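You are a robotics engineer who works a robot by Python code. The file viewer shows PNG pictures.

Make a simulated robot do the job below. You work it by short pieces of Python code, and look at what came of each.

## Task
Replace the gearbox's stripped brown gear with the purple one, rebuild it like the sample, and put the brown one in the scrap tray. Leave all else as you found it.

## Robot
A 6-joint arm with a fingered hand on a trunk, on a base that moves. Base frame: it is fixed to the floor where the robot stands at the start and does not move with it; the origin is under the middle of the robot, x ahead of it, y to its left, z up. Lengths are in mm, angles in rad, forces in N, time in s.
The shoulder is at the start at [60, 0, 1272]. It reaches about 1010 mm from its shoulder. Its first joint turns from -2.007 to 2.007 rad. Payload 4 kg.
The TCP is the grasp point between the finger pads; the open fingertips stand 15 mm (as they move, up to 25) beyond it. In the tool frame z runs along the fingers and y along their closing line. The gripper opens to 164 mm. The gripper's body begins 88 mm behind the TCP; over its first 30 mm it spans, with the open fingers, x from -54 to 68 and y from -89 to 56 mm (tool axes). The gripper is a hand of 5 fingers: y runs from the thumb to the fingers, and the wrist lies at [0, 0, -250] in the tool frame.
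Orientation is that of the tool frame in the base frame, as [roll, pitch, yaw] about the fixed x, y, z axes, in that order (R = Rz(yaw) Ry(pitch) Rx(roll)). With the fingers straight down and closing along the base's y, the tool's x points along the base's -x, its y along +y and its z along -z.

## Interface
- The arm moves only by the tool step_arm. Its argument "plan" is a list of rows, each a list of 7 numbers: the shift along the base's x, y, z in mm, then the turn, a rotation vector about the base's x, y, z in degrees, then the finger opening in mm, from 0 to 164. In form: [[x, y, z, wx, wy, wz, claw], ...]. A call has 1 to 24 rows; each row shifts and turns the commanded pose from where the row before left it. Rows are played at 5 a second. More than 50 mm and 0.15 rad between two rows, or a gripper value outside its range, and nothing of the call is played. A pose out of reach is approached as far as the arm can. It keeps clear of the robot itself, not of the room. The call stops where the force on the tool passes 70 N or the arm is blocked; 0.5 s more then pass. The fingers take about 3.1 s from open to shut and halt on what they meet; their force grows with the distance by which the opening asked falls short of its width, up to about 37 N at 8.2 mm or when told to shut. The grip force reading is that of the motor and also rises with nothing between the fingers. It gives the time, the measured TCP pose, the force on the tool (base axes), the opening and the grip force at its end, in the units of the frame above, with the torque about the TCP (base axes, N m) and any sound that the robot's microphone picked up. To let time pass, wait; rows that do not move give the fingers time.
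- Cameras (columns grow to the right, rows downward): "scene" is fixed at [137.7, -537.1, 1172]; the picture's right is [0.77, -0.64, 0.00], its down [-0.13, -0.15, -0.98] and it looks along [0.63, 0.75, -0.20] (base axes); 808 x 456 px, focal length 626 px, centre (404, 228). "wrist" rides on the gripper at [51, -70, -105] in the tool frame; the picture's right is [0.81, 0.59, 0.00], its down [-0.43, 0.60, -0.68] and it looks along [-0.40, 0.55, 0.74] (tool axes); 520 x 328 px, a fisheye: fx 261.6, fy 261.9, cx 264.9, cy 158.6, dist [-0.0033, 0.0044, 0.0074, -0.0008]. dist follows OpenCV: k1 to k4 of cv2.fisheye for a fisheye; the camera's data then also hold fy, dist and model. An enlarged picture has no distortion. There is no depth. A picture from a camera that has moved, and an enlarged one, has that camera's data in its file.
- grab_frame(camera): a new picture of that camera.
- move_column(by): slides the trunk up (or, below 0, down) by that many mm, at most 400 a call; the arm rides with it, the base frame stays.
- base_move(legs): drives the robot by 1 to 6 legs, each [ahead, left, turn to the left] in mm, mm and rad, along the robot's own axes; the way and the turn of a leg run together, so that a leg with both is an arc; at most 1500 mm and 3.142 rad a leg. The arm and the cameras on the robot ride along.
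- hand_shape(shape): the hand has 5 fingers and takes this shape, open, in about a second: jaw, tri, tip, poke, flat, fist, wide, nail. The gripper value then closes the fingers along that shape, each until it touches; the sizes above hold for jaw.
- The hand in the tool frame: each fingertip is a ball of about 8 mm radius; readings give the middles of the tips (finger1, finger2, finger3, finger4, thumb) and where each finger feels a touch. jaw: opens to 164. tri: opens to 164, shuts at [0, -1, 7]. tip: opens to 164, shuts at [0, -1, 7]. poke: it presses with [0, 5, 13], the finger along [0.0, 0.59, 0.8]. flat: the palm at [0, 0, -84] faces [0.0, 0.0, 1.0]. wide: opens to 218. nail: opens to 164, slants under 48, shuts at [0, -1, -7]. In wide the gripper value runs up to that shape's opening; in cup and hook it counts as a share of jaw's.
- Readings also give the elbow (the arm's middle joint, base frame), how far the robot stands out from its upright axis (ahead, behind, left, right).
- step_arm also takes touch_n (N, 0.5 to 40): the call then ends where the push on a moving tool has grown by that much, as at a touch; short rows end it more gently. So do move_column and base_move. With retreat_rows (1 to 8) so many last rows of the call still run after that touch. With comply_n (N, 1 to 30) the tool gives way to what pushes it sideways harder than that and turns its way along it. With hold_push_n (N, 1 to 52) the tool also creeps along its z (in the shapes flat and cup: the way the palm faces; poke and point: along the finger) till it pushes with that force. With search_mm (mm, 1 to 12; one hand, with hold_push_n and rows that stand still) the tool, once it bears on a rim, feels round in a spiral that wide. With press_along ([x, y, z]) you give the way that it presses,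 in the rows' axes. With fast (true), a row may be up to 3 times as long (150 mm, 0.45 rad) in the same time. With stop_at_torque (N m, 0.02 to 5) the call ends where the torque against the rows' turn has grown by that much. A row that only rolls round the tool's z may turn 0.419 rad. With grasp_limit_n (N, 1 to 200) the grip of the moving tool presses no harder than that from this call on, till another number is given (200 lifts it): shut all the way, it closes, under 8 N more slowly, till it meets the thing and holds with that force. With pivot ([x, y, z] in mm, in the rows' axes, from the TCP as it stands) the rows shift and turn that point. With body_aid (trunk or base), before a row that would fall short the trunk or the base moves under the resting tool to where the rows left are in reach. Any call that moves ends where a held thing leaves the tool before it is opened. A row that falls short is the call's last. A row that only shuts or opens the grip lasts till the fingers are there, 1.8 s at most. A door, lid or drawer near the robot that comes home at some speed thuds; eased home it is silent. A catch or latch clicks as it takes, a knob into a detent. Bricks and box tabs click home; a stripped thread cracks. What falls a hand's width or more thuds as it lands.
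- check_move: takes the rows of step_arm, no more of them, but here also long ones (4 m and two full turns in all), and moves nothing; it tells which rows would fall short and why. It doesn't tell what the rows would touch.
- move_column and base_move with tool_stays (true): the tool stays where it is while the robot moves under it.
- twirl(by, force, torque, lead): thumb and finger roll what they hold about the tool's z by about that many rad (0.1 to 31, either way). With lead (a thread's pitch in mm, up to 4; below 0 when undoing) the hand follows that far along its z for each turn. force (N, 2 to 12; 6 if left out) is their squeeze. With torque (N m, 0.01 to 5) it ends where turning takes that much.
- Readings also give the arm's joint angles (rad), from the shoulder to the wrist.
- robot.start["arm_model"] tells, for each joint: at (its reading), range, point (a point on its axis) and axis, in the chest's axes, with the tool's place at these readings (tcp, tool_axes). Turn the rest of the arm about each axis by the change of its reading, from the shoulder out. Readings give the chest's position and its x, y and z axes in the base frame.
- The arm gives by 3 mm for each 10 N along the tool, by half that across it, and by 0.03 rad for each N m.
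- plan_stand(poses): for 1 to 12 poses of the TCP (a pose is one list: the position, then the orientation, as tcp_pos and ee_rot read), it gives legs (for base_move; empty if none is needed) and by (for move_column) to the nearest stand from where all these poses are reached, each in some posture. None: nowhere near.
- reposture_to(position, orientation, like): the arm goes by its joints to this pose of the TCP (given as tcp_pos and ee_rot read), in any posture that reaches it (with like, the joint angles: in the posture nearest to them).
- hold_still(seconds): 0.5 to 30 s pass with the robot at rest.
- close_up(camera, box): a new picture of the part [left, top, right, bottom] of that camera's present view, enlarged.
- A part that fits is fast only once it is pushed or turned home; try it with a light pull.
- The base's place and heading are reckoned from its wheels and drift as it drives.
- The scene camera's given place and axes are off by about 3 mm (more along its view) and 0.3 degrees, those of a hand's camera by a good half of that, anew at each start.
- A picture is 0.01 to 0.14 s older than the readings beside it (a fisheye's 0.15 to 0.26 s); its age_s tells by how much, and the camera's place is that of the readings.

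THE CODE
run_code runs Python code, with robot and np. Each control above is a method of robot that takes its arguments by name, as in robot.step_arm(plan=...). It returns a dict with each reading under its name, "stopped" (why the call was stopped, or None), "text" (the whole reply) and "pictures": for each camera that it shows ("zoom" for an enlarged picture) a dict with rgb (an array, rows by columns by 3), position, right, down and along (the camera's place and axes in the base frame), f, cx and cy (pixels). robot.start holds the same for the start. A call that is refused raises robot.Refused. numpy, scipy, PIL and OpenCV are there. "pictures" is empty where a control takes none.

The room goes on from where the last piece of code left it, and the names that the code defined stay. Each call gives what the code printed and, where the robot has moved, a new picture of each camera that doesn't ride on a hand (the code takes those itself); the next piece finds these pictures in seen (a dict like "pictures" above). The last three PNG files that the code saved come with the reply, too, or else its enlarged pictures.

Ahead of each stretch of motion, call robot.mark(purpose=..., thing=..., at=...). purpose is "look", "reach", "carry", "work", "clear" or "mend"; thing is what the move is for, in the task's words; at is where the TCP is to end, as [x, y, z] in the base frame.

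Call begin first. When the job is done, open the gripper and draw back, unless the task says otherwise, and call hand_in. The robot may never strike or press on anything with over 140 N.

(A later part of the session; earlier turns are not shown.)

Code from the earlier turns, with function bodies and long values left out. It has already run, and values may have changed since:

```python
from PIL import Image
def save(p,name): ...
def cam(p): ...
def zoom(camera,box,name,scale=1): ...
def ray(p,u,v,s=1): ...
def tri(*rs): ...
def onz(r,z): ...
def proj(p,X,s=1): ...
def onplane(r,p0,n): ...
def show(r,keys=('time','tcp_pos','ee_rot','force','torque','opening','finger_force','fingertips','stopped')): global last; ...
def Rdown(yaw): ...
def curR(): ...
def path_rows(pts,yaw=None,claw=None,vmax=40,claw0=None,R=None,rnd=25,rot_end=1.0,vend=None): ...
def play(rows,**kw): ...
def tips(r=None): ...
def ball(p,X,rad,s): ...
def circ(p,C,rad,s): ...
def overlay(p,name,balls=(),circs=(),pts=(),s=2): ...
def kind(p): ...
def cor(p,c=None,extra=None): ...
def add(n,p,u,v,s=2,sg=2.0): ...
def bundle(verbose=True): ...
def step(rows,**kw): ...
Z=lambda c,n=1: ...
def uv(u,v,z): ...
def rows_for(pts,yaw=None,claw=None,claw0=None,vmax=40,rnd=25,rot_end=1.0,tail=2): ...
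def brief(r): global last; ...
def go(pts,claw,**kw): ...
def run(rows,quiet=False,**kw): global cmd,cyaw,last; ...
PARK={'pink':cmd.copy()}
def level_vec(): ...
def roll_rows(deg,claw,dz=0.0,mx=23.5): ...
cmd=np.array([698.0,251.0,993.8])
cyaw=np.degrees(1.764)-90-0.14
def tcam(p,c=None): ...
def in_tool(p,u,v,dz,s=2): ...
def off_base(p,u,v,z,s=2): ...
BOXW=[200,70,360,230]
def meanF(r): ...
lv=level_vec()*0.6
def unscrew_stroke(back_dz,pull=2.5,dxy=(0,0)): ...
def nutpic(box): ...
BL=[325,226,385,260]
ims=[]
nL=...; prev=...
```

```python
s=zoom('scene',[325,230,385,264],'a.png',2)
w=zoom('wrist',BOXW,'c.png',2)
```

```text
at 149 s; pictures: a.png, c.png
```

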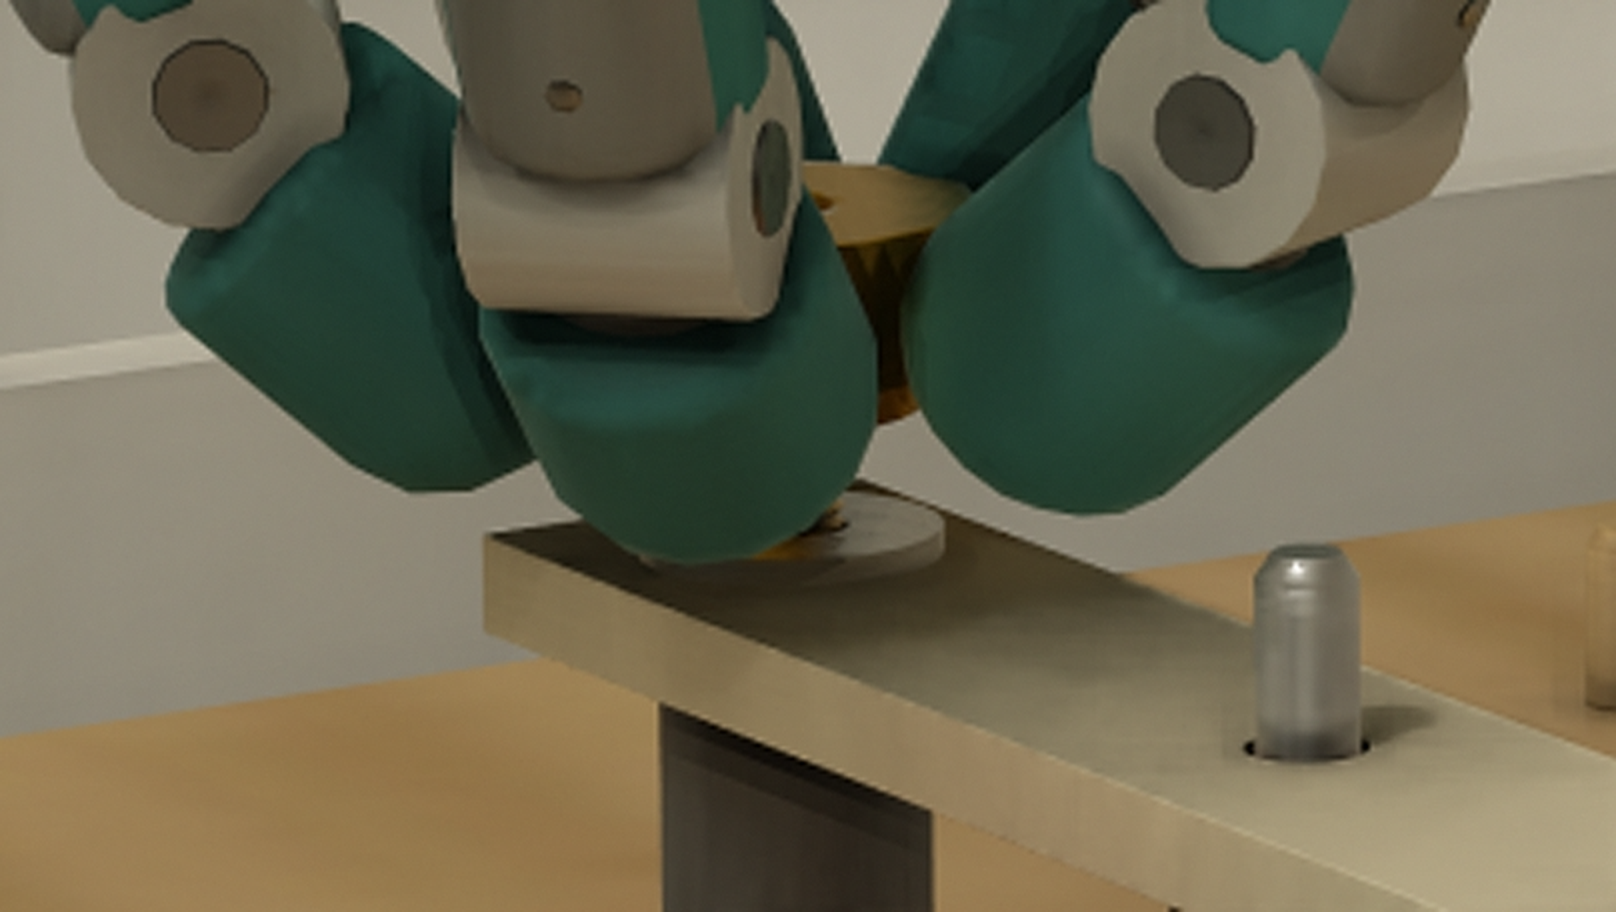

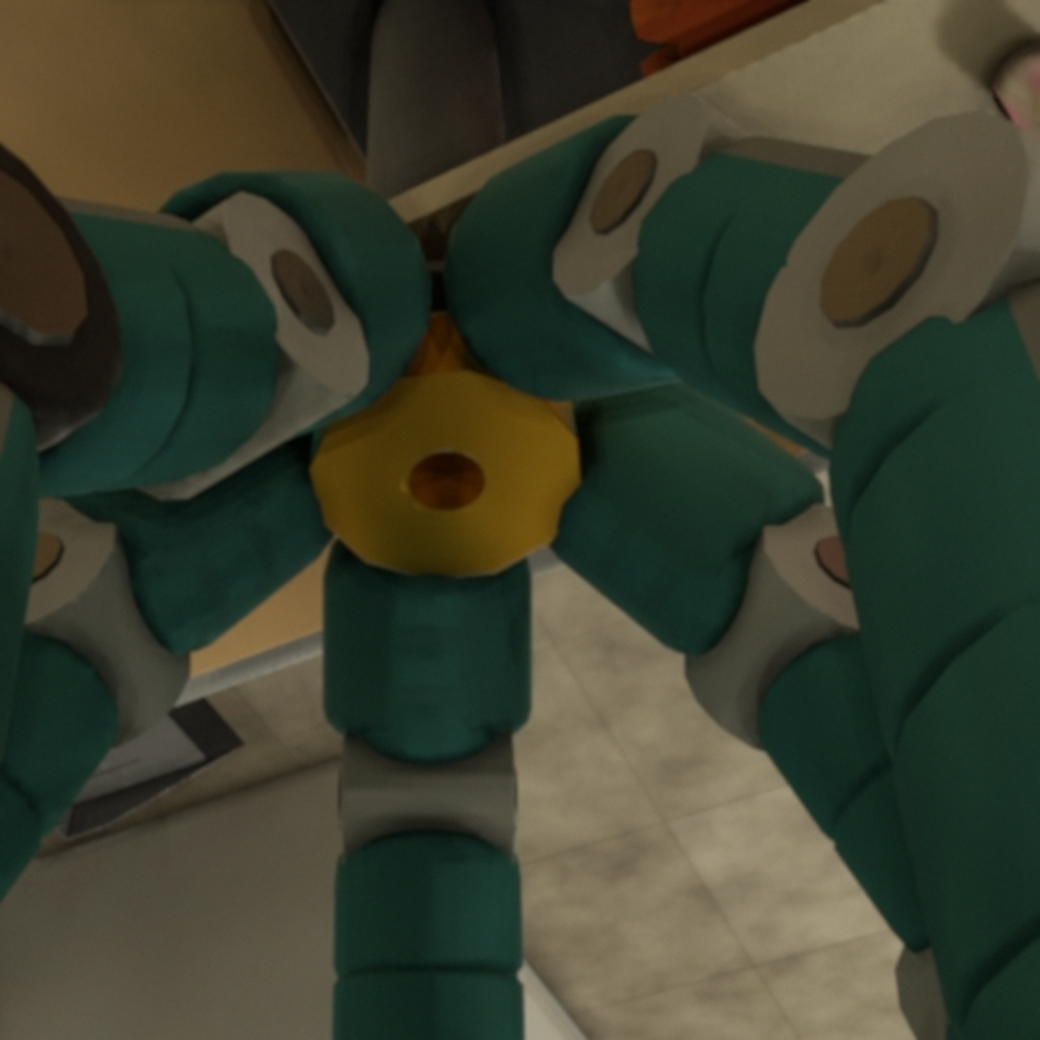

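```python
NUTL_XY=cmd[:2].copy()
p=uv(55,255,878)
robot.mark(purpose='carry',thing='left nut',at=p.tolist())
r=run([[0,0,3,0,0,0,0]]*4,touch_n=4)
if not r['stopped']:
    r=go([cmd+[0,0,10],np.r_[p[:2],cmd[2]+10],p+[0,0,7]],0,yaw=70,rnd=25,tail=0,vmax=28)
    r=run([[0,0,-2,0,0,0,0]]*6,touch_n=2.5)
    PARK['nutL']=cmd.copy()
s=zoom('scene',[290,225,425,301],'a.png',2)
w=zoom('wrist',BOXW,'c.png',1)
```

```text
t=150.4 tcp=[699.1, 252.7, 978.1] cmd=[699.1, 252.0, 977.8] rot=[3.139, -0.004, -1.518] F=[0.6, 0.1, 0.5] T=[0.0, -0.02, -0.04] open=17.4 ff=9.9
   tips=[[16.2, -4.6, 5.8], [9.6, 14.6, 6.8], [-11.1, 14.4, 7.8], [-15.7, -5.0, 6.7], [0.7, -15.2, 5.7]]
   ['touch: [[12.3, -2.8, 6.5], [7.5, 10.0, 7.4], [-7.5, 11.2, 6.5], [-10.4, -3.5, 5.3], [-1.1, -9.3, 5.8]]']
t=154.6 tcp=[773.0, 422.5, 883.6] cmd=[772.8, 421.7, 885.0] rot=[-3.139, -0.004, 2.795] F=[-0.4, -0.2, -0.1] T=[0.0, 0.01, -0.02] open=17.4 ff=9.2
   tips=[[16.2, -4.6, 5.8], [9.6, 14.6, 6.8], [-10.6, 15.4, 7.4], [-15.7, -4.3, 6.1], [0.7, -15.2, 5.7]]
   ['touch: [[12.2, -1.8, 7.3], [7.5, 11.2, 7.7], [-5.8, 11.5, 7.8], [-9.8, -4.1, 6.2], [0.0, -9.0, 6.1]]']
t=156.2 tcp=[773.9, 421.8, 877.8] cmd=[772.8, 421.7, 877.8] rot=[-3.139, -0.001, 2.799] F=[0.4, 0.5, 2.2] T=[0.04, -0.01, 0.02] open=17.4 ff=10.7
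   tips=[[16.2, -4.6, 5.8], [10.9, 15.1, 7.4], [-10.6, 15.4, 7.4], [-16.0, -5.0, 5.7], [0.7, -15.2, 5.7]]
   ['touch: [[11.2, -2.0, 6.1], [6.9, 10.9, 6.9], [-7.4, 10.9, 8.7], [-9.8, -4.1, 6.0], [0.0, -10.2, 6.0]]', "stopped in row 6: the force on the tool changed by as much as was asked; the commanded pose now lies on the row's line, as far along as the tool got"]
at 156 s; pictures: scene, a.png, c.png
```

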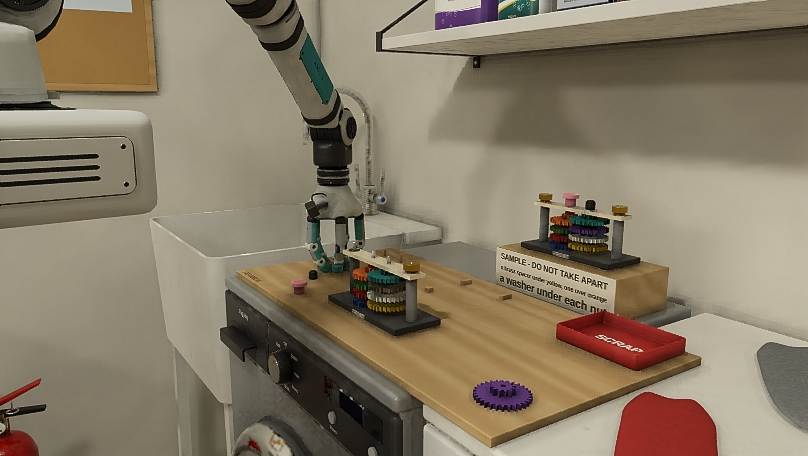

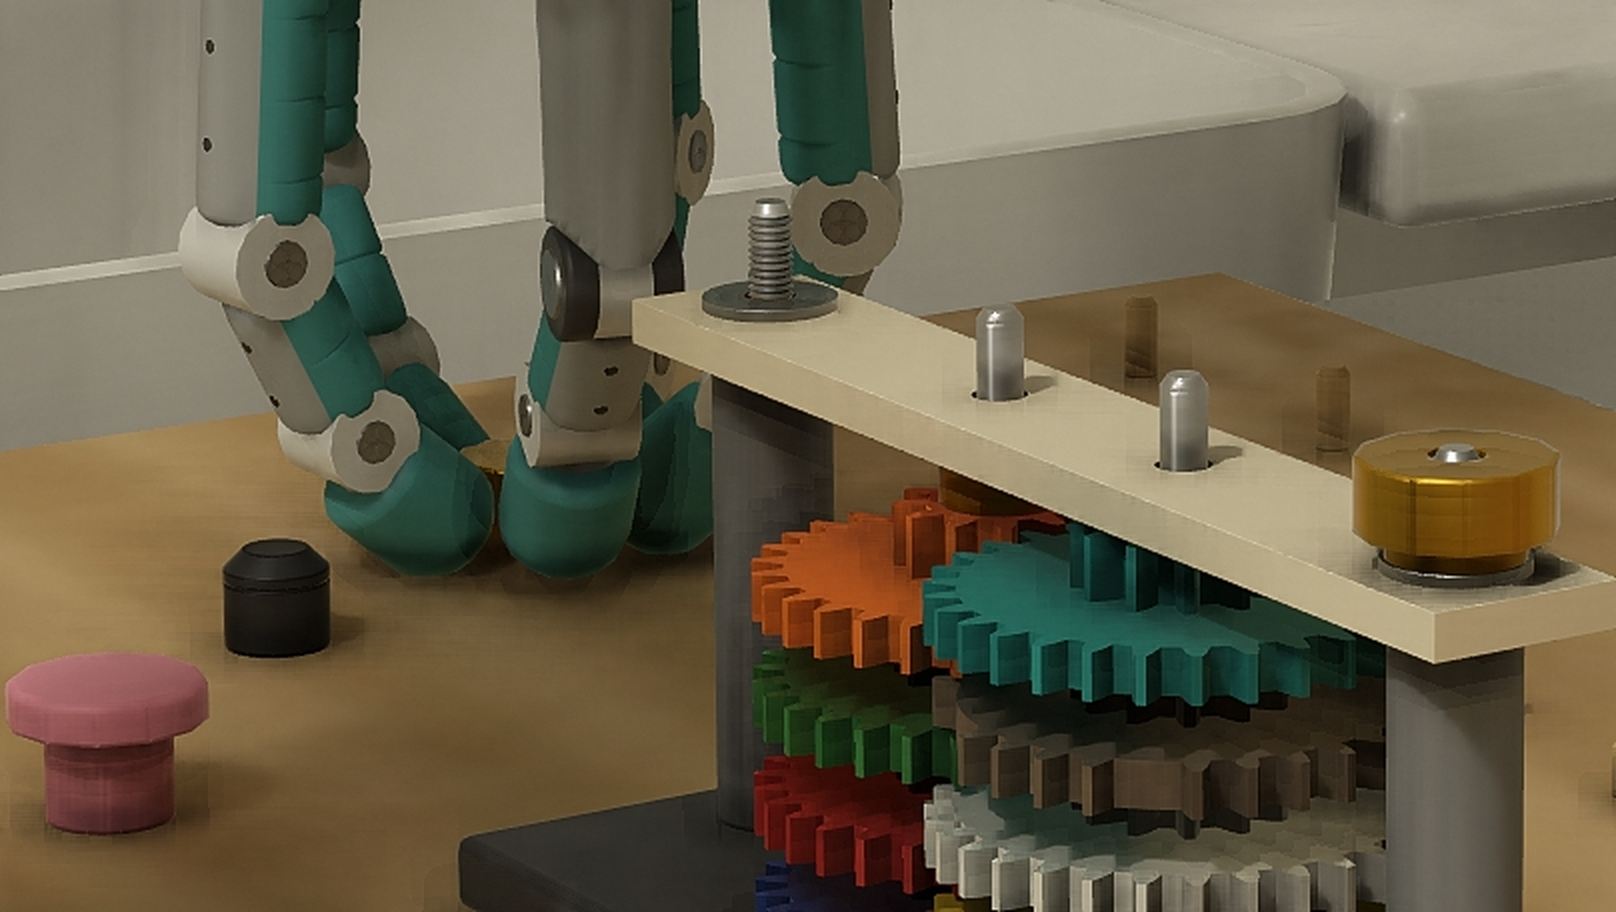

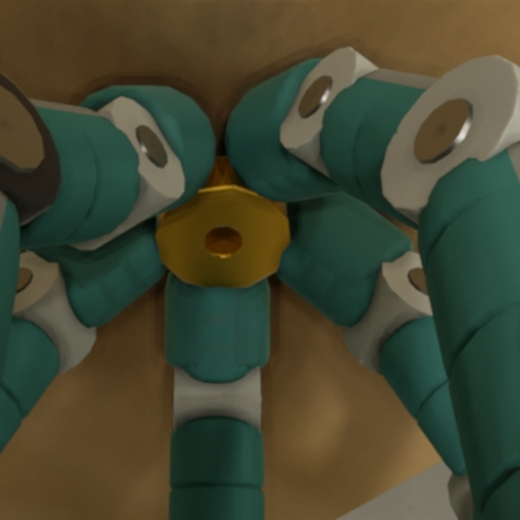

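```python
def rows_for(pts,yaw=None,claw=None,claw0=None,vmax=40,rnd=25,rot_end=1.0,tail=2,mdeg=8.0,rot_start=0.0):
    P=[cmd.copy()]+[np.array(p,float) for p in pts]; Q=[P[0]]
    for i in range(1,len(P)-1):
        a,b,c=P[i-1],P[i],P[i+1]
        r1=min(rnd,np.linalg.norm(b-a)/2);r2=min(rnd,np.linalg.norm(c-b)/2)
        s=b+(a-b)/max(np.linalg.norm(b-a),1e-6)*r1;e=b+(c-b)/max(np.linalg.norm(c-b),1e-6)*r2
        for t in np.linspace(0,1,9): Q.append((1-t)**2*s+2*t*(1-t)*b+t*t*e)
    Q.append(P[-1]);Q=np.array(Q)
    L=np.r_[0,np.cumsum(np.linalg.norm(np.diff(Q,axis=0),axis=1)+1e-9)]
    dy=0 if yaw is None else yaw-cyaw
    n=int(max(2,np.ceil(L[-1]/vmax*1.35),np.ceil(abs(dy)/mdeg*1.35/(rot_end-rot_start))))
    t=np.linspace(0,1,n+1)
    def prof(t):
        t=np.clip(t,0,1);a=0.25;v=1/(1-a)
        return np.where(t<a,v*t*t/(2*a),np.where(t>1-a,1-v*(1-t)**2/(2*a),v*(t-a/2)))
    s=prof(t);sr=prof((t-rot_start)/(rot_end-rot_start))
    X=np.column_stack([np.interp(s*L[-1],L,Q[:,k]) for k in range(3)])
    rows=[[*(X[i+1]-X[i]),0,0,dy*(sr[i+1]-sr[i]),claw if claw0 is None else claw0+(claw-claw0)*min(1,(i+1)/n*1.5)] for i in range(n)]
    return rows+Z(claw,tail)
def go(pts,claw,**kw):
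    a={k:kw.pop(k) for k in ('yaw','claw0','vmax','rnd','rot_end','tail','mdeg','rot_start') if k in kw}
    if a.get('mdeg',8)>8.5: kw['fast']=True
    return run(rows_for(pts,claw=claw,**a),**kw)
print(cyaw)
robot.mark(purpose='clear',thing='left nut',at=(cmd+[0,0,40]).tolist())
r=run([[0,0,0.5,0,0,0,40]]+Z(40,1))
robot.mark(purpose='reach',thing='right nut',at=[685.1,96.6,961])
r=go([np.r_[cmd[:2],995],[685.1,96.6,995],[685.1,96.6,980]],40,yaw=-159,mdeg=18,rot_start=0.12,tail=3,rnd=20)
print(r['joint angles'])
w=zoom('wrist',BOXW,'b.png',2)
s=zoom('scene',[290,225,425,301],'a.png',2)
```

```text
70.0
t=157.8 tcp=[772.9, 422.3, 877.7] cmd=[772.8, 421.7, 878.3] rot=[-3.139, -0.001, 2.799] F=[-0.4, -0.1, -0.1] T=[-0.02, 0.0, -0.01] open=39.5 ff=0.1
   tips=[[27.0, -8.0, 6.7], [16.4, 23.2, 6.4], [-16.4, 23.0, 6.7], [-26.9, -9.8, 6.4], [0.3, -28.1, 6.9]]
   []
t=163.3 tcp=[685.7, 95.4, 980.1] cmd=[685.1, 96.6, 980.0] rot=[-3.141, 0.0, -1.204] F=[-0.3, 0.2, 0.2] T=[0.03, 0.0, -0.03] open=39.5 ff=0.1
   tips=[[27.0, -8.0, 6.7], [16.4, 23.2, 6.4], [-16.4, 23.0, 6.7], [-26.9, -9.8, 6.4], [0.3, -28.1, 6.9]]
   ['mean force: [-0.19, -0.05, 0.03]']
[-0.07, 0.581, 0.0, 1.967, 0.003, 0.592, 2.841]
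at 163 s; pictures: scene, b.png, a.png
```

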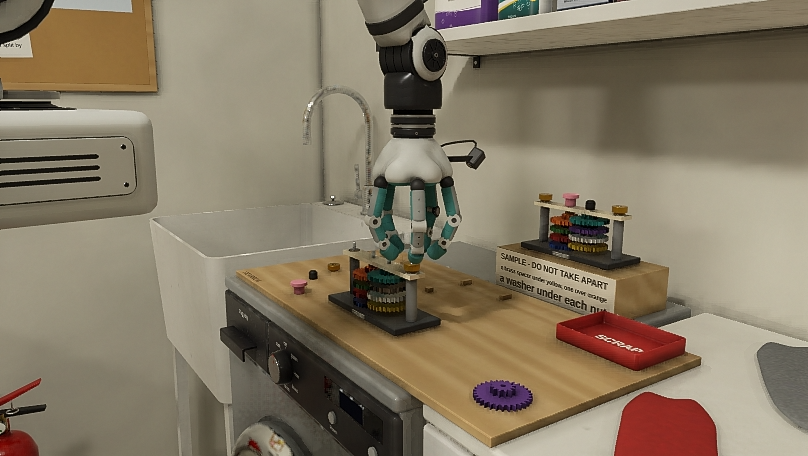

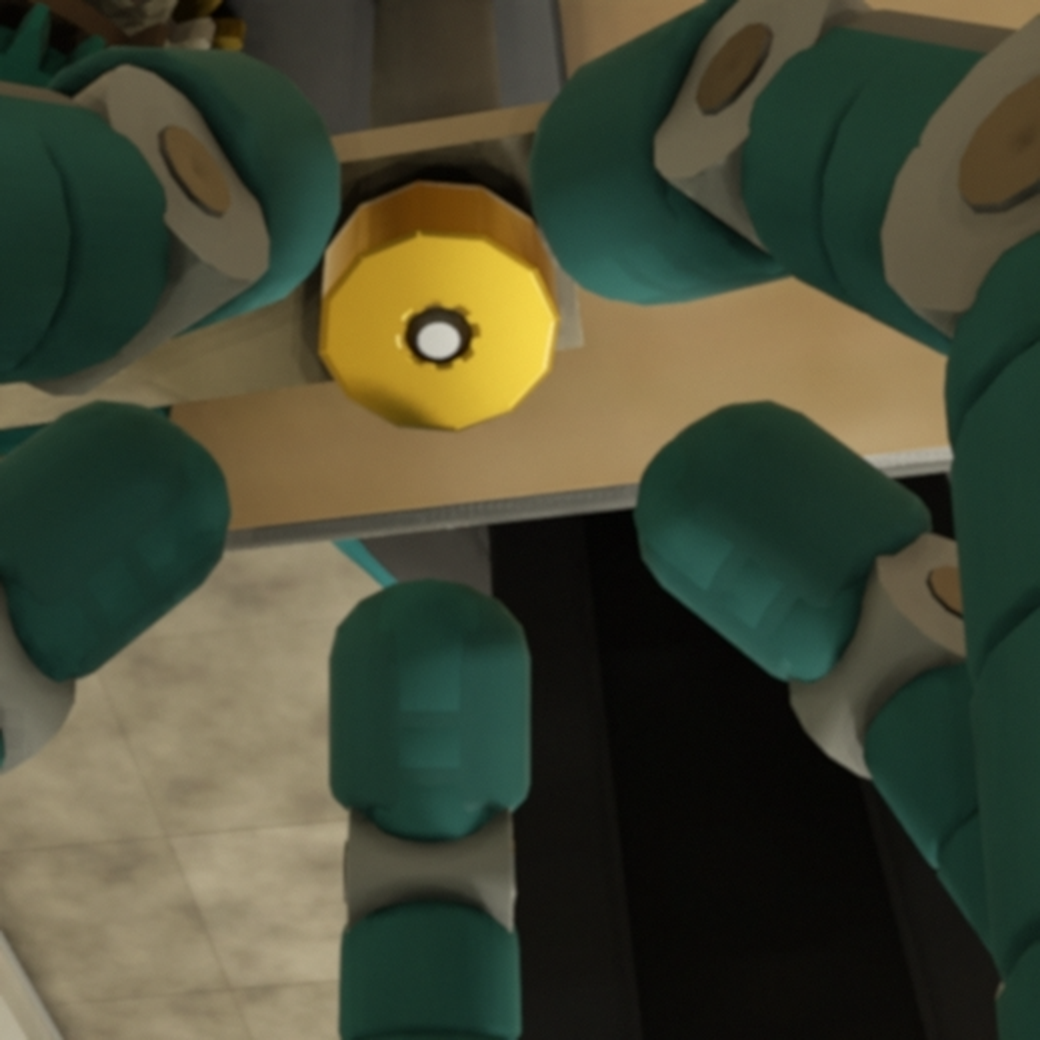

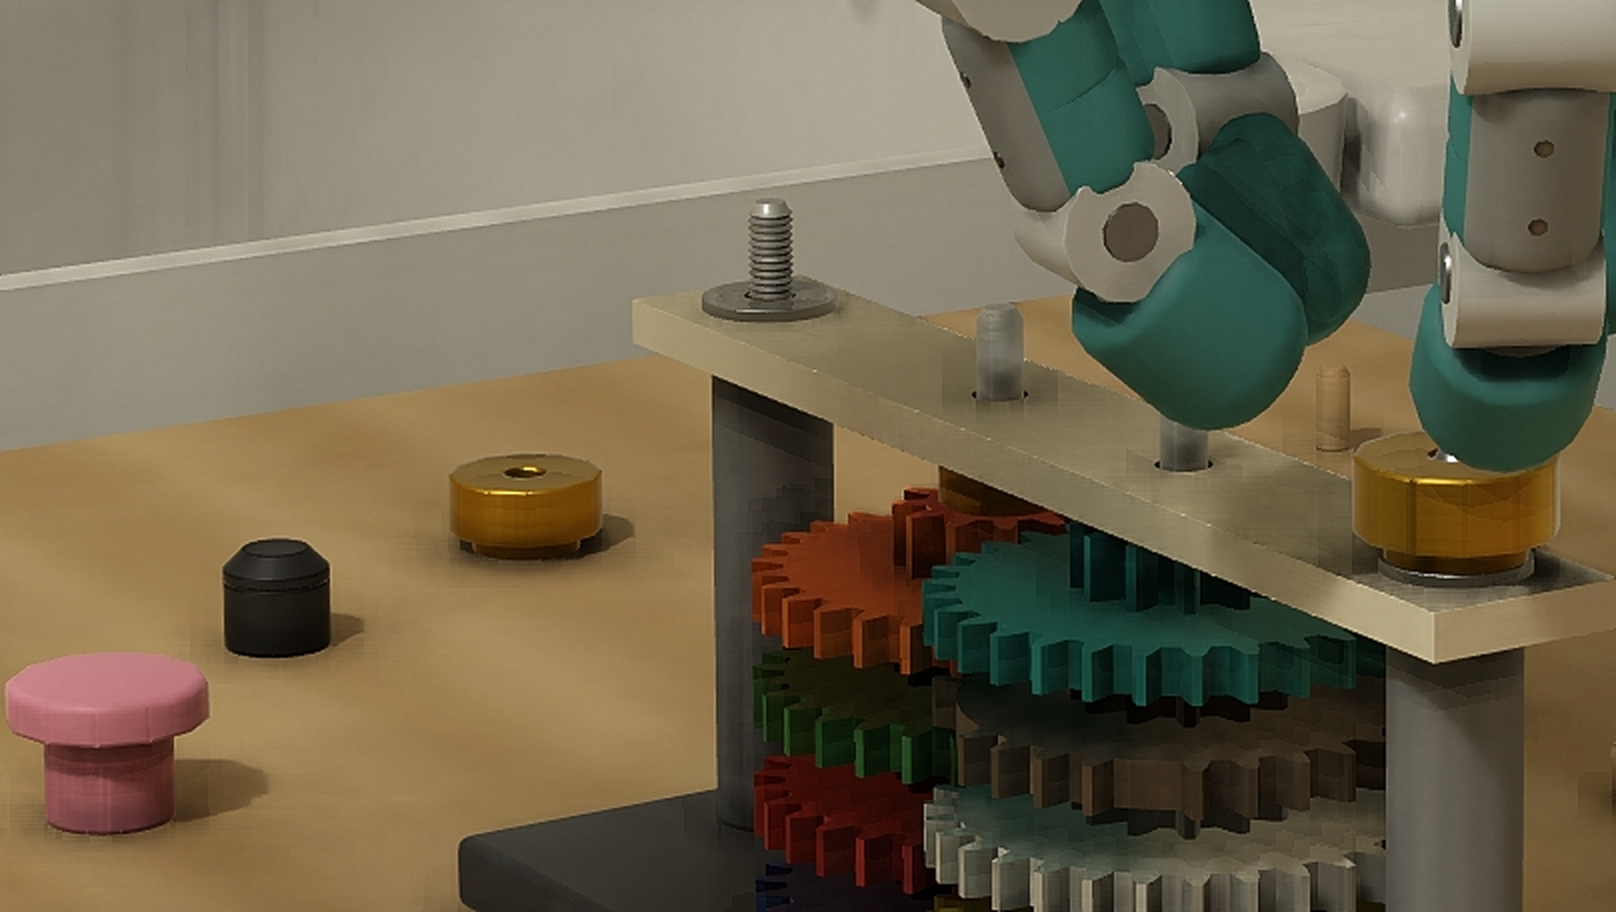

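```python
d=off_base(w,438,341,957.6); print(d)
r=go([np.r_[cmd[:2]+d,961.0]],40,vmax=8,tail=0)
r=run(Z(0,1),grasp_limit_n=18)
robot.mark(purpose='work',thing='right nut, unscrew',at=[685,96.5,968])
if np.hypot(*meanF(r)[:2])<3:
    r=run([[0,0,0,0,0,4,0]]*2+[[0,0,0,0,0,6,0]]*4,stop_at_torque=0.35)
w=zoom('wrist',BOXW,'b.png',1)
s=zoom('scene',[322,235,447,305],'a.png',2)
```

```text
[-0.54286071 -0.33945406]
t=164.6 tcp=[685.6, 96.1, 961.4] cmd=[684.6, 96.3, 961.0] rot=[-3.14, 0.0, -1.204] F=[1.1, -0.5, 0.6] T=[0.03, 0.0, 0.01] open=39.5 ff=0.0
   tips=[[27.0, -8.0, 6.7], [16.4, 23.2, 6.4], [-16.4, 23.0, 6.7], [-26.9, -9.8, 6.4], [0.3, -28.1, 6.9]]
   []
t=166.3 tcp=[684.6, 96.2, 960.9] cmd=[684.6, 96.3, 961.0] rot=[-3.14, 0.0, -1.202] F=[2.2, -0.4, -1.0] T=[0.02, 0.01, 0.03] open=17.6 ff=12.4
   tips=[[15.8, -6.3, 5.3], [9.2, 14.1, 6.2], [-11.5, 13.4, 6.1], [-16.2, -3.7, 5.9], [0.1, -15.4, 6.3]]
   ['mean force: [0.4, 0.0, 0.15]', 'touch: [[11.1, -3.6, 5.7], [6.6, 9.9, 6.4], [-6.6, 11.4, 5.3], [-10.8, -4.7, 6.0], [0.4, -10.1, 6.2]]']
t=167.9 tcp=[684.3, 97.3, 959.1] cmd=[684.6, 96.3, 961.0] rot=[3.137, 0.001, -0.642] F=[0.7, 2.3, 0.6] T=[0.01, -0.03, 0.0] open=16.5 ff=17.8
   tips=[[15.1, -5.3, 6.9], [9.2, 14.1, 6.2], [-11.5, 13.4, 6.1], [-15.8, -5.7, 6.1], [0.1, -15.4, 6.3]]
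   ['touch: [[11.4, -2.2, 6.9], [7.2, 10.7, 6.1], [-6.9, 11.6, 6.7], [-11.7, -4.0, 5.4], [-1.6, -9.5, 6.2]]']
at 168 s; pictures: scene, b.png, a.png
```

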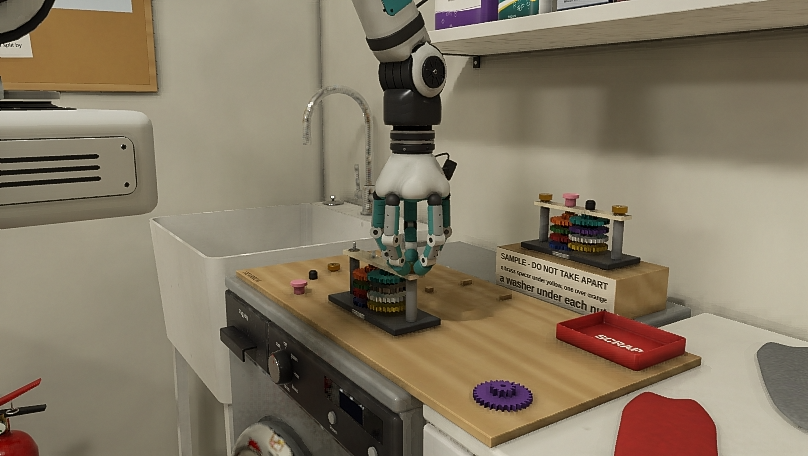

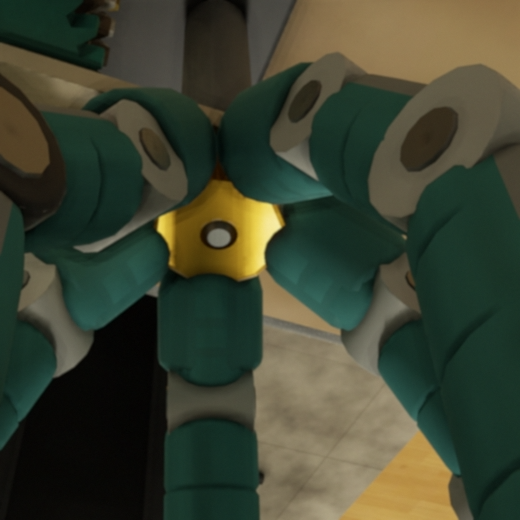

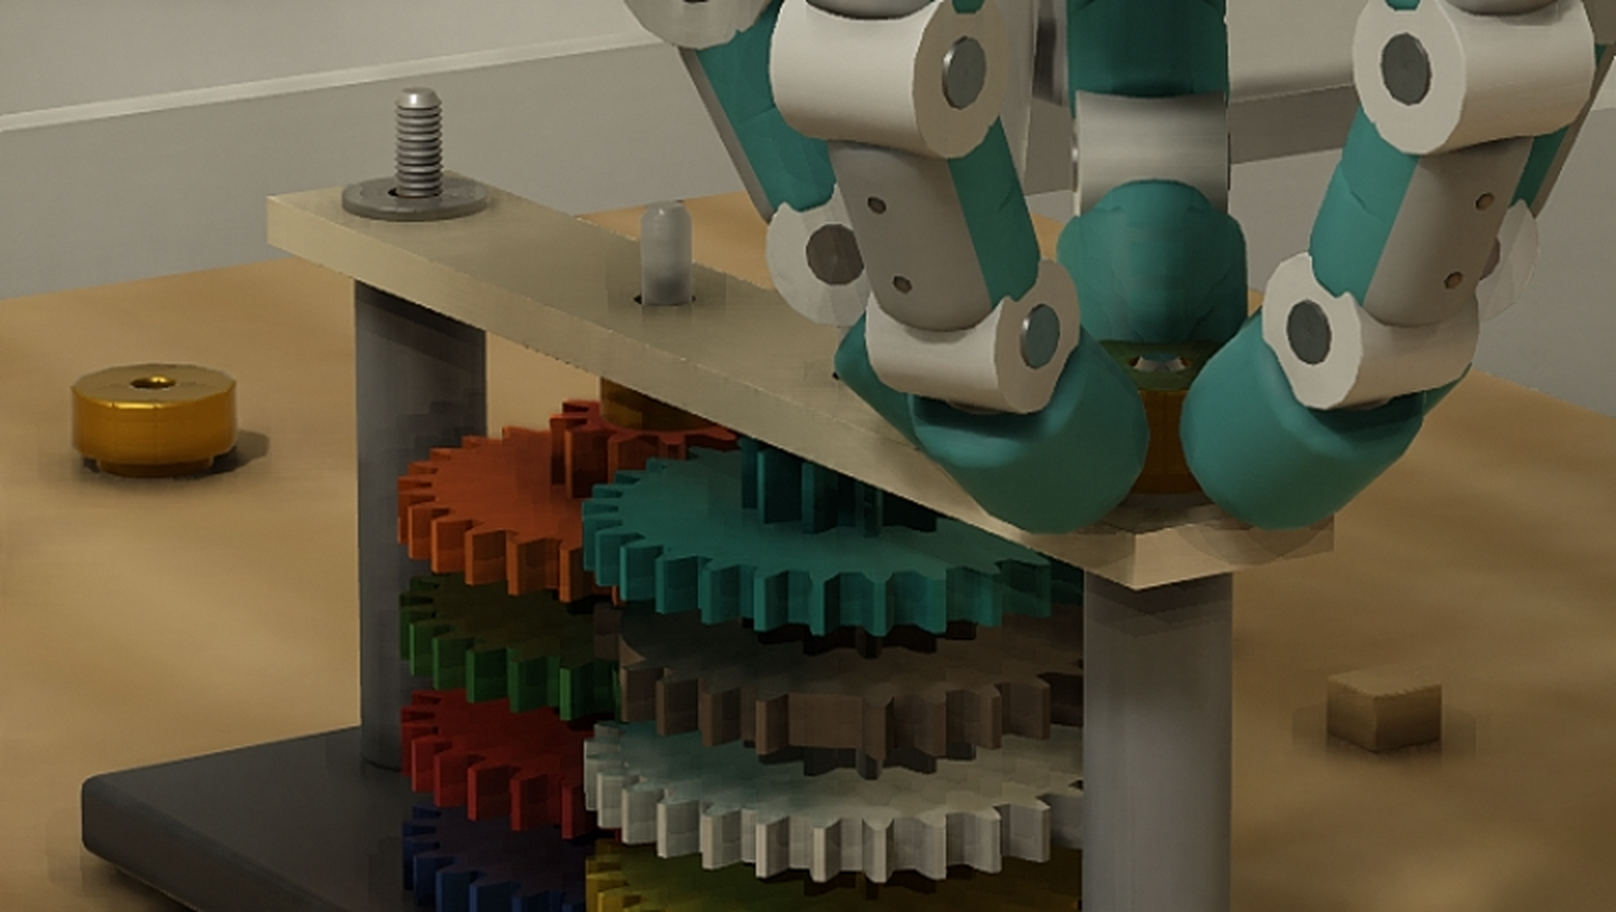

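```python
r=run(roll_rows(293,0,dz=0.9),grasp_limit_n=10)
BR_=[382,244,442,278]
ims=[]
for k in range(4):
    if r['stopped'] or np.hypot(*r['force'][:2])>5: break
    run(Z(33,1)+roll_rows(-325,33,dz=0.3 if k==3 else 0))
    run(Z(0,1),grasp_limit_n=10)
    r=run(roll_rows(325,0,dz=0.9+(1.5 if k==3 else 0))+Z(0,3 if k==3 else 0))
    ims.append(nutpic(BR_))
Image.fromarray(np.hstack(ims)).save('a.png')
w=zoom('wrist',BOXW,'b.png',1)
```

```text
t=171.0 tcp=[685.2, 94.8, 962.4] cmd=[684.6, 96.3, 961.9] rot=[3.14, -0.001, -1.809] F=[1.8, -1.9, -1.9] T=[-0.01, 0.01, -0.04] open=15.8 ff=9.9
   tips=[[15.8, -5.6, 7.3], [10.5, 14.4, 6.3], [-9.5, 15.7, 6.7], [-15.8, -5.7, 6.1], [-0.3, -14.8, 7.1]]
   ['touch: [[11.8, -1.7, 6.9], [6.0, 10.0, 6.2], [-5.5, 11.3, 7.3], [-11.1, -4.2, 5.8], [-0.9, -10.5, 7.2]]']
t=175.6 tcp=[684.1, 96.0, 962.6] cmd=[684.6, 96.3, 961.9] rot=[-3.141, -0.002, -1.204] F=[0.2, 0.5, 0.6] T=[0.0, -0.03, -0.05] open=32.9 ff=0.0
   tips=[[23.1, -7.9, 6.5], [14.8, 19.7, 6.7], [-14.6, 20.3, 7.2], [-24.0, -7.9, 7.4], [0.4, -24.8, 7.5]]
   []
t=176.8 tcp=[684.4, 96.2, 962.2] cmd=[684.6, 96.3, 961.9] rot=[3.139, -0.001, -1.203] F=[0.8, -0.1, 0.2] T=[0.03, 0.05, 0.0] open=17.4 ff=10.0
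   tips=[[16.4, -5.0, 6.6], [11.2, 14.3, 5.9], [-10.4, 14.0, 6.9], [-15.9, -6.1, 7.6], [0.1, -16.2, 6.7]]
   ['mean force: [0.12, -0.04, 0.39]', 'touch: [[10.8, -4.3, 6.3], [7.4, 10.1, 6.6], [-7.6, 10.0, 7.3], [-10.9, -3.1, 7.5], [0.2, -9.8, 6.2]]']
t=180.3 tcp=[684.3, 95.9, 963.1] cmd=[684.6, 96.3, 962.8] rot=[3.141, -0.001, -1.807] F=[0.4, -2.5, -0.6] T=[-0.07, -0.01, 0.0] open=17.4 ff=9.4
   tips=[[16.4, -5.0, 6.6], [11.2, 14.3, 5.9], [-9.3, 14.0, 7.4], [-15.9, -6.1, 7.6], [0.1, -16.2, 6.7]]
   ['touch: [[10.9, -5.4, 6.3], [7.2, 10.0, 6.0], [-6.0, 9.7, 6.8], [-11.5, -2.6, 7.0], [1.4, -10.3, 5.7]]']
t=184.9 tcp=[684.9, 96.3, 963.6] cmd=[684.6, 96.3, 962.8] rot=[3.139, 0.002, -1.201] F=[-0.2, 0.3, 0.5] T=[0.04, 0.0, 0.01] open=33.1 ff=0.1
   tips=[[23.7, -8.6, 6.0], [15.2, 19.6, 6.0], [-13.6, 20.4, 6.1], [-22.8, -7.4, 7.8], [-0.3, -23.7, 6.9]]
   []
t=186.0 tcp=[685.2, 96.0, 963.9] cmd=[684.6, 96.3, 962.8] rot=[3.139, 0.0, -1.201] F=[1.2, 1.2, -0.2] T=[0.0, 0.01, 0.04] open=17.5 ff=7.2
   tips=[[15.9, -5.0, 6.7], [11.1, 15.9, 7.0], [-10.4, 15.5, 7.6], [-15.0, -5.0, 7.0], [0.1, -17.2, 6.3]]
   ['mean force: [0.05, 0.26, 0.51]', 'touch: [[10.0, -2.8, 7.0], [7.0, 11.0, 6.6], [-8.3, 10.0, 6.7], [-11.1, -2.8, 6.9], [0.6, -9.9, 7.2]]']
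t=189.7 tcp=[686.0, 95.9, 964.5] cmd=[684.6, 96.3, 963.7] rot=[-3.141, -0.002, -1.811] F=[-0.2, -1.1, -0.2] T=[0.04, -0.03, -0.04] open=16.1 ff=9.8
   tips=[[15.9, -4.5, 5.7], [10.6, 14.8, 5.9], [-10.4, 14.6, 6.9], [-15.1, -5.4, 7.0], [-0.6, -15.3, 6.9]]
   ['touch: [[11.1, -3.9, 5.5], [8.2, 10.8, 5.3], [-7.2, 9.6, 7.3], [-10.5, -2.6, 7.5], [1.4, -11.7, 7.1]]']
t=194.3 tcp=[684.3, 96.9, 964.3] cmd=[684.6, 96.3, 963.7] rot=[3.141, -0.002, -1.204] F=[1.4, 0.0, 0.0] T=[0.0, 0.0, 0.0] open=33.2 ff=0.0
   tips=[[22.4, -8.5, 6.7], [13.9, 19.8, 5.4], [-13.7, 19.6, 7.1], [-24.1, -8.6, 5.8], [0.0, -25.4, 6.9]]
   []
t=195.6 tcp=[684.3, 96.7, 964.0] cmd=[684.6, 96.3, 963.7] rot=[3.14, -0.007, -1.199] F=[0.8, -0.4, -0.2] T=[-0.04, -0.03, -0.01] open=18.0 ff=9.8
   tips=[[14.7, -5.4, 7.8], [9.8, 13.5, 6.0], [-10.5, 14.7, 6.1], [-16.2, -4.5, 5.8], [0.2, -15.9, 6.5]]
   ['mean force: [0.02, -0.11, 0.51]', 'touch: [[10.5, -3.6, 6.6], [8.3, 8.9, 6.7], [-7.7, 8.8, 7.5], [-10.9, -2.8, 5.7], [-0.9, -11.2, 6.7]]']
t=199.2 tcp=[684.3, 96.5, 964.8] cmd=[684.6, 96.3, 964.6] rot=[-3.139, 0.002, -1.81] F=[-1.9, -1.8, 0.2] T=[-0.01, 0.02, -0.02] open=17.5 ff=10.3
   tips=[[15.0, -5.7, 6.4], [9.8, 13.5, 6.0], [-10.5, 14.7, 6.1], [-16.2, -4.5, 5.8], [0.2, -15.9, 6.5]]
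   ['touch: [[10.7, -2.8, 5.9], [8.4, 9.4, 5.5], [-8.1, 10.0, 7.0], [-9.9, -3.1, 6.0], [0.4, -11.6, 7.4]]']
t=204.0 tcp=[685.5, 97.3, 965.9] cmd=[684.6, 96.3, 964.9] rot=[-3.14, -0.001, -1.205] F=[-0.7, 0.0, -0.3] T=[0.02, 0.02, 0.0] open=31.8 ff=0.0
   tips=[[22.8, -7.9, 6.8], [14.5, 20.1, 6.0], [-13.6, 19.3, 6.8], [-23.8, -7.3, 5.5], [-0.4, -24.0, 6.8]]
   []
t=205.1 tcp=[685.4, 97.5, 965.5] cmd=[684.6, 96.3, 964.9] rot=[3.141, 0.0, -1.203] F=[0.4, 0.2, 0.5] T=[-0.04, -0.03, -0.01] open=18.2 ff=10.1
   tips=[[15.5, -6.2, 7.2], [10.4, 13.5, 5.0], [-10.2, 15.0, 6.7], [-15.6, -4.7, 5.8], [0.3, -15.9, 7.3]]
   ['mean force: [0.05, 0.16, 0.54]', 'touch: [[11.4, -2.6, 6.5], [6.7, 9.2, 6.4], [-7.2, 10.7, 6.9], [-11.3, -4.0, 6.2], [-0.9, -11.4, 7.7]]']
t=209.0 tcp=[685.7, 95.7, 968.5] cmd=[684.6, 96.3, 967.3] rot=[3.138, -0.003, -1.812] F=[0.0, 0.0, 0.4] T=[-0.01, 0.01, 0.0] open=18.1 ff=9.9
   tips=[[15.4, -5.2, 6.0], [10.4, 13.5, 5.0], [-10.4, 14.8, 6.9], [-15.6, -4.7, 5.8], [-1.1, -16.2, 5.9]]
   ['mean force: [-0.12, -0.49, -0.17]', 'touch: [[11.0, -2.2, 5.4], [6.7, 10.3, 5.8], [-6.2, 11.1, 7.7], [-10.3, -3.7, 6.1], [-0.7, -10.1, 6.0]]']
at 209 s; pictures: scene, a.png, b.png
```

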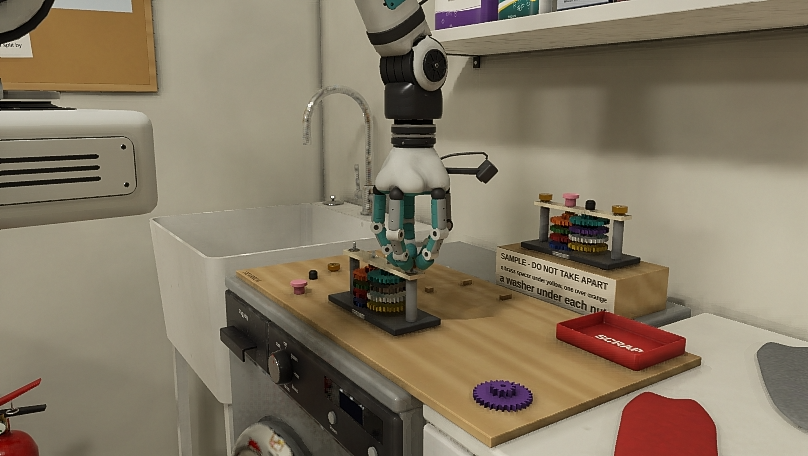

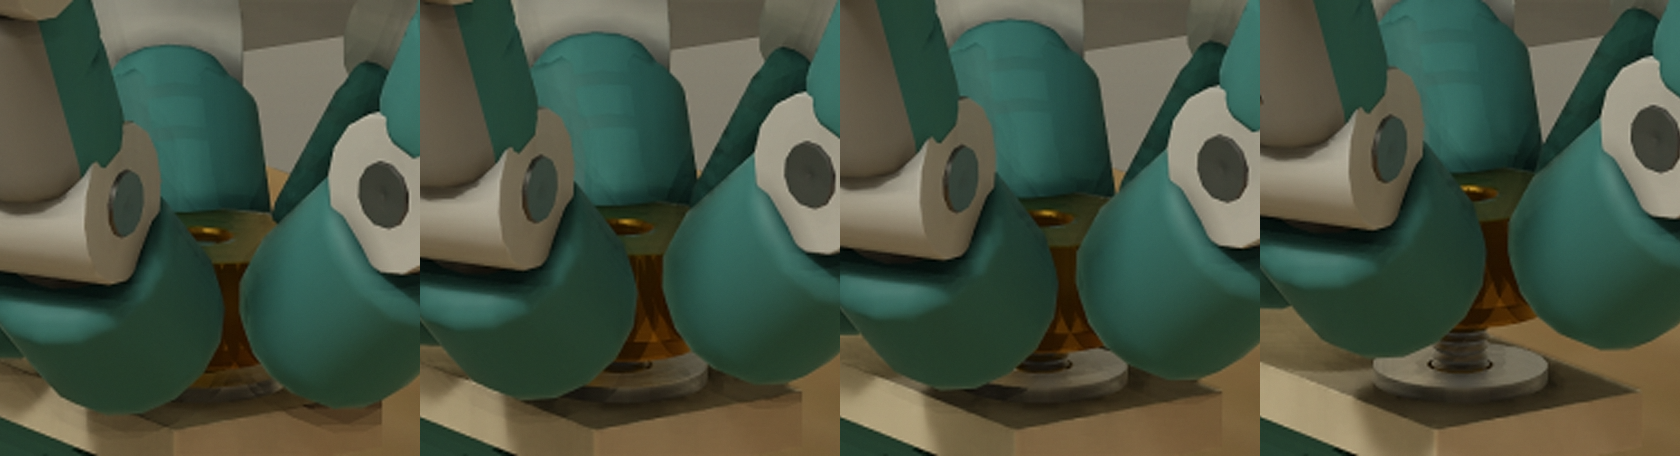

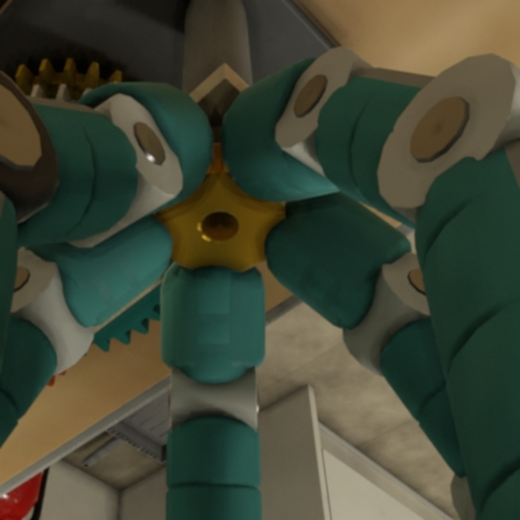

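```python
NUTR_XY=cmd[:2].copy()
p=uv(-55,-160,878)
robot.mark(purpose='carry',thing='right nut',at=p.tolist())
r=run([[0,0,3,0,0,0,0]]*4,touch_n=4)
if not r['stopped']:
    r=go([cmd+[0,0,8],np.r_[p[:2],cmd[2]+8],p+[0,0,7]],0,yaw=80,rnd=25,tail=0,vmax=28)
    r=run([[0,0,-2,0,0,0,0]]*6,touch_n=2.5)
    PARK['nutR']=cmd.copy()
s=zoom('scene',[322,235,447,305],'a.png',2)
w=zoom('wrist',BOXW,'c.png',1)
```

```text
t=210.2 tcp=[685.1, 95.6, 980.7] cmd=[684.6, 96.3, 979.3] rot=[3.14, -0.003, -1.813] F=[-0.4, -0.4, 0.3] T=[0.01, 0.02, -0.02] open=18.1 ff=10.0
   tips=[[15.4, -5.2, 6.0], [10.4, 13.5, 5.0], [-10.4, 14.8, 6.9], [-15.6, -4.7, 5.8], [-1.1, -16.2, 5.9]]
   ['touch: [[10.8, -2.1, 5.8], [6.9, 9.3, 5.5], [-6.1, 10.6, 6.9], [-10.1, -4.2, 5.7], [-0.6, -9.9, 6.3]]']
t=213.4 tcp=[620.4, 21.2, 886.6] cmd=[618.6, 21.0, 885.0] rot=[-3.136, -0.001, 2.972] F=[-0.3, -0.2, -0.5] T=[0.02, 0.03, 0.02] open=17.9 ff=10.2
   tips=[[15.4, -5.2, 6.0], [10.4, 13.5, 5.0], [-10.4, 14.8, 6.9], [-15.6, -4.7, 5.8], [-1.1, -16.2, 5.9]]
   ['touch: [[11.2, -1.8, 6.5], [7.7, 9.6, 6.3], [-6.2, 10.2, 6.6], [-10.0, -3.3, 6.6], [-0.8, -10.2, 6.2]]']
t=215.2 tcp=[620.8, 20.6, 878.3] cmd=[618.6, 21.0, 878.3] rot=[-3.136, -0.001, 2.974] F=[-0.4, 0.2, 0.4] T=[0.05, -0.01, -0.01] open=17.9 ff=9.7
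   tips=[[15.4, -5.2, 6.0], [10.4, 13.5, 5.0], [-10.3, 14.3, 7.0], [-15.6, -4.7, 5.8], [-1.1, -16.2, 5.9]]
   ['touch: [[11.5, -2.7, 6.3], [7.4, 10.2, 6.3], [-6.0, 10.6, 7.6], [-10.0, -4.3, 6.1], [-1.0, -10.4, 5.6]]', "stopped in row 6: the force on the tool changed by as much as was asked; the commanded pose now lies on the row's line, as far along as the tool got"]
at 215 s; pictures: scene, a.png, c.png
```

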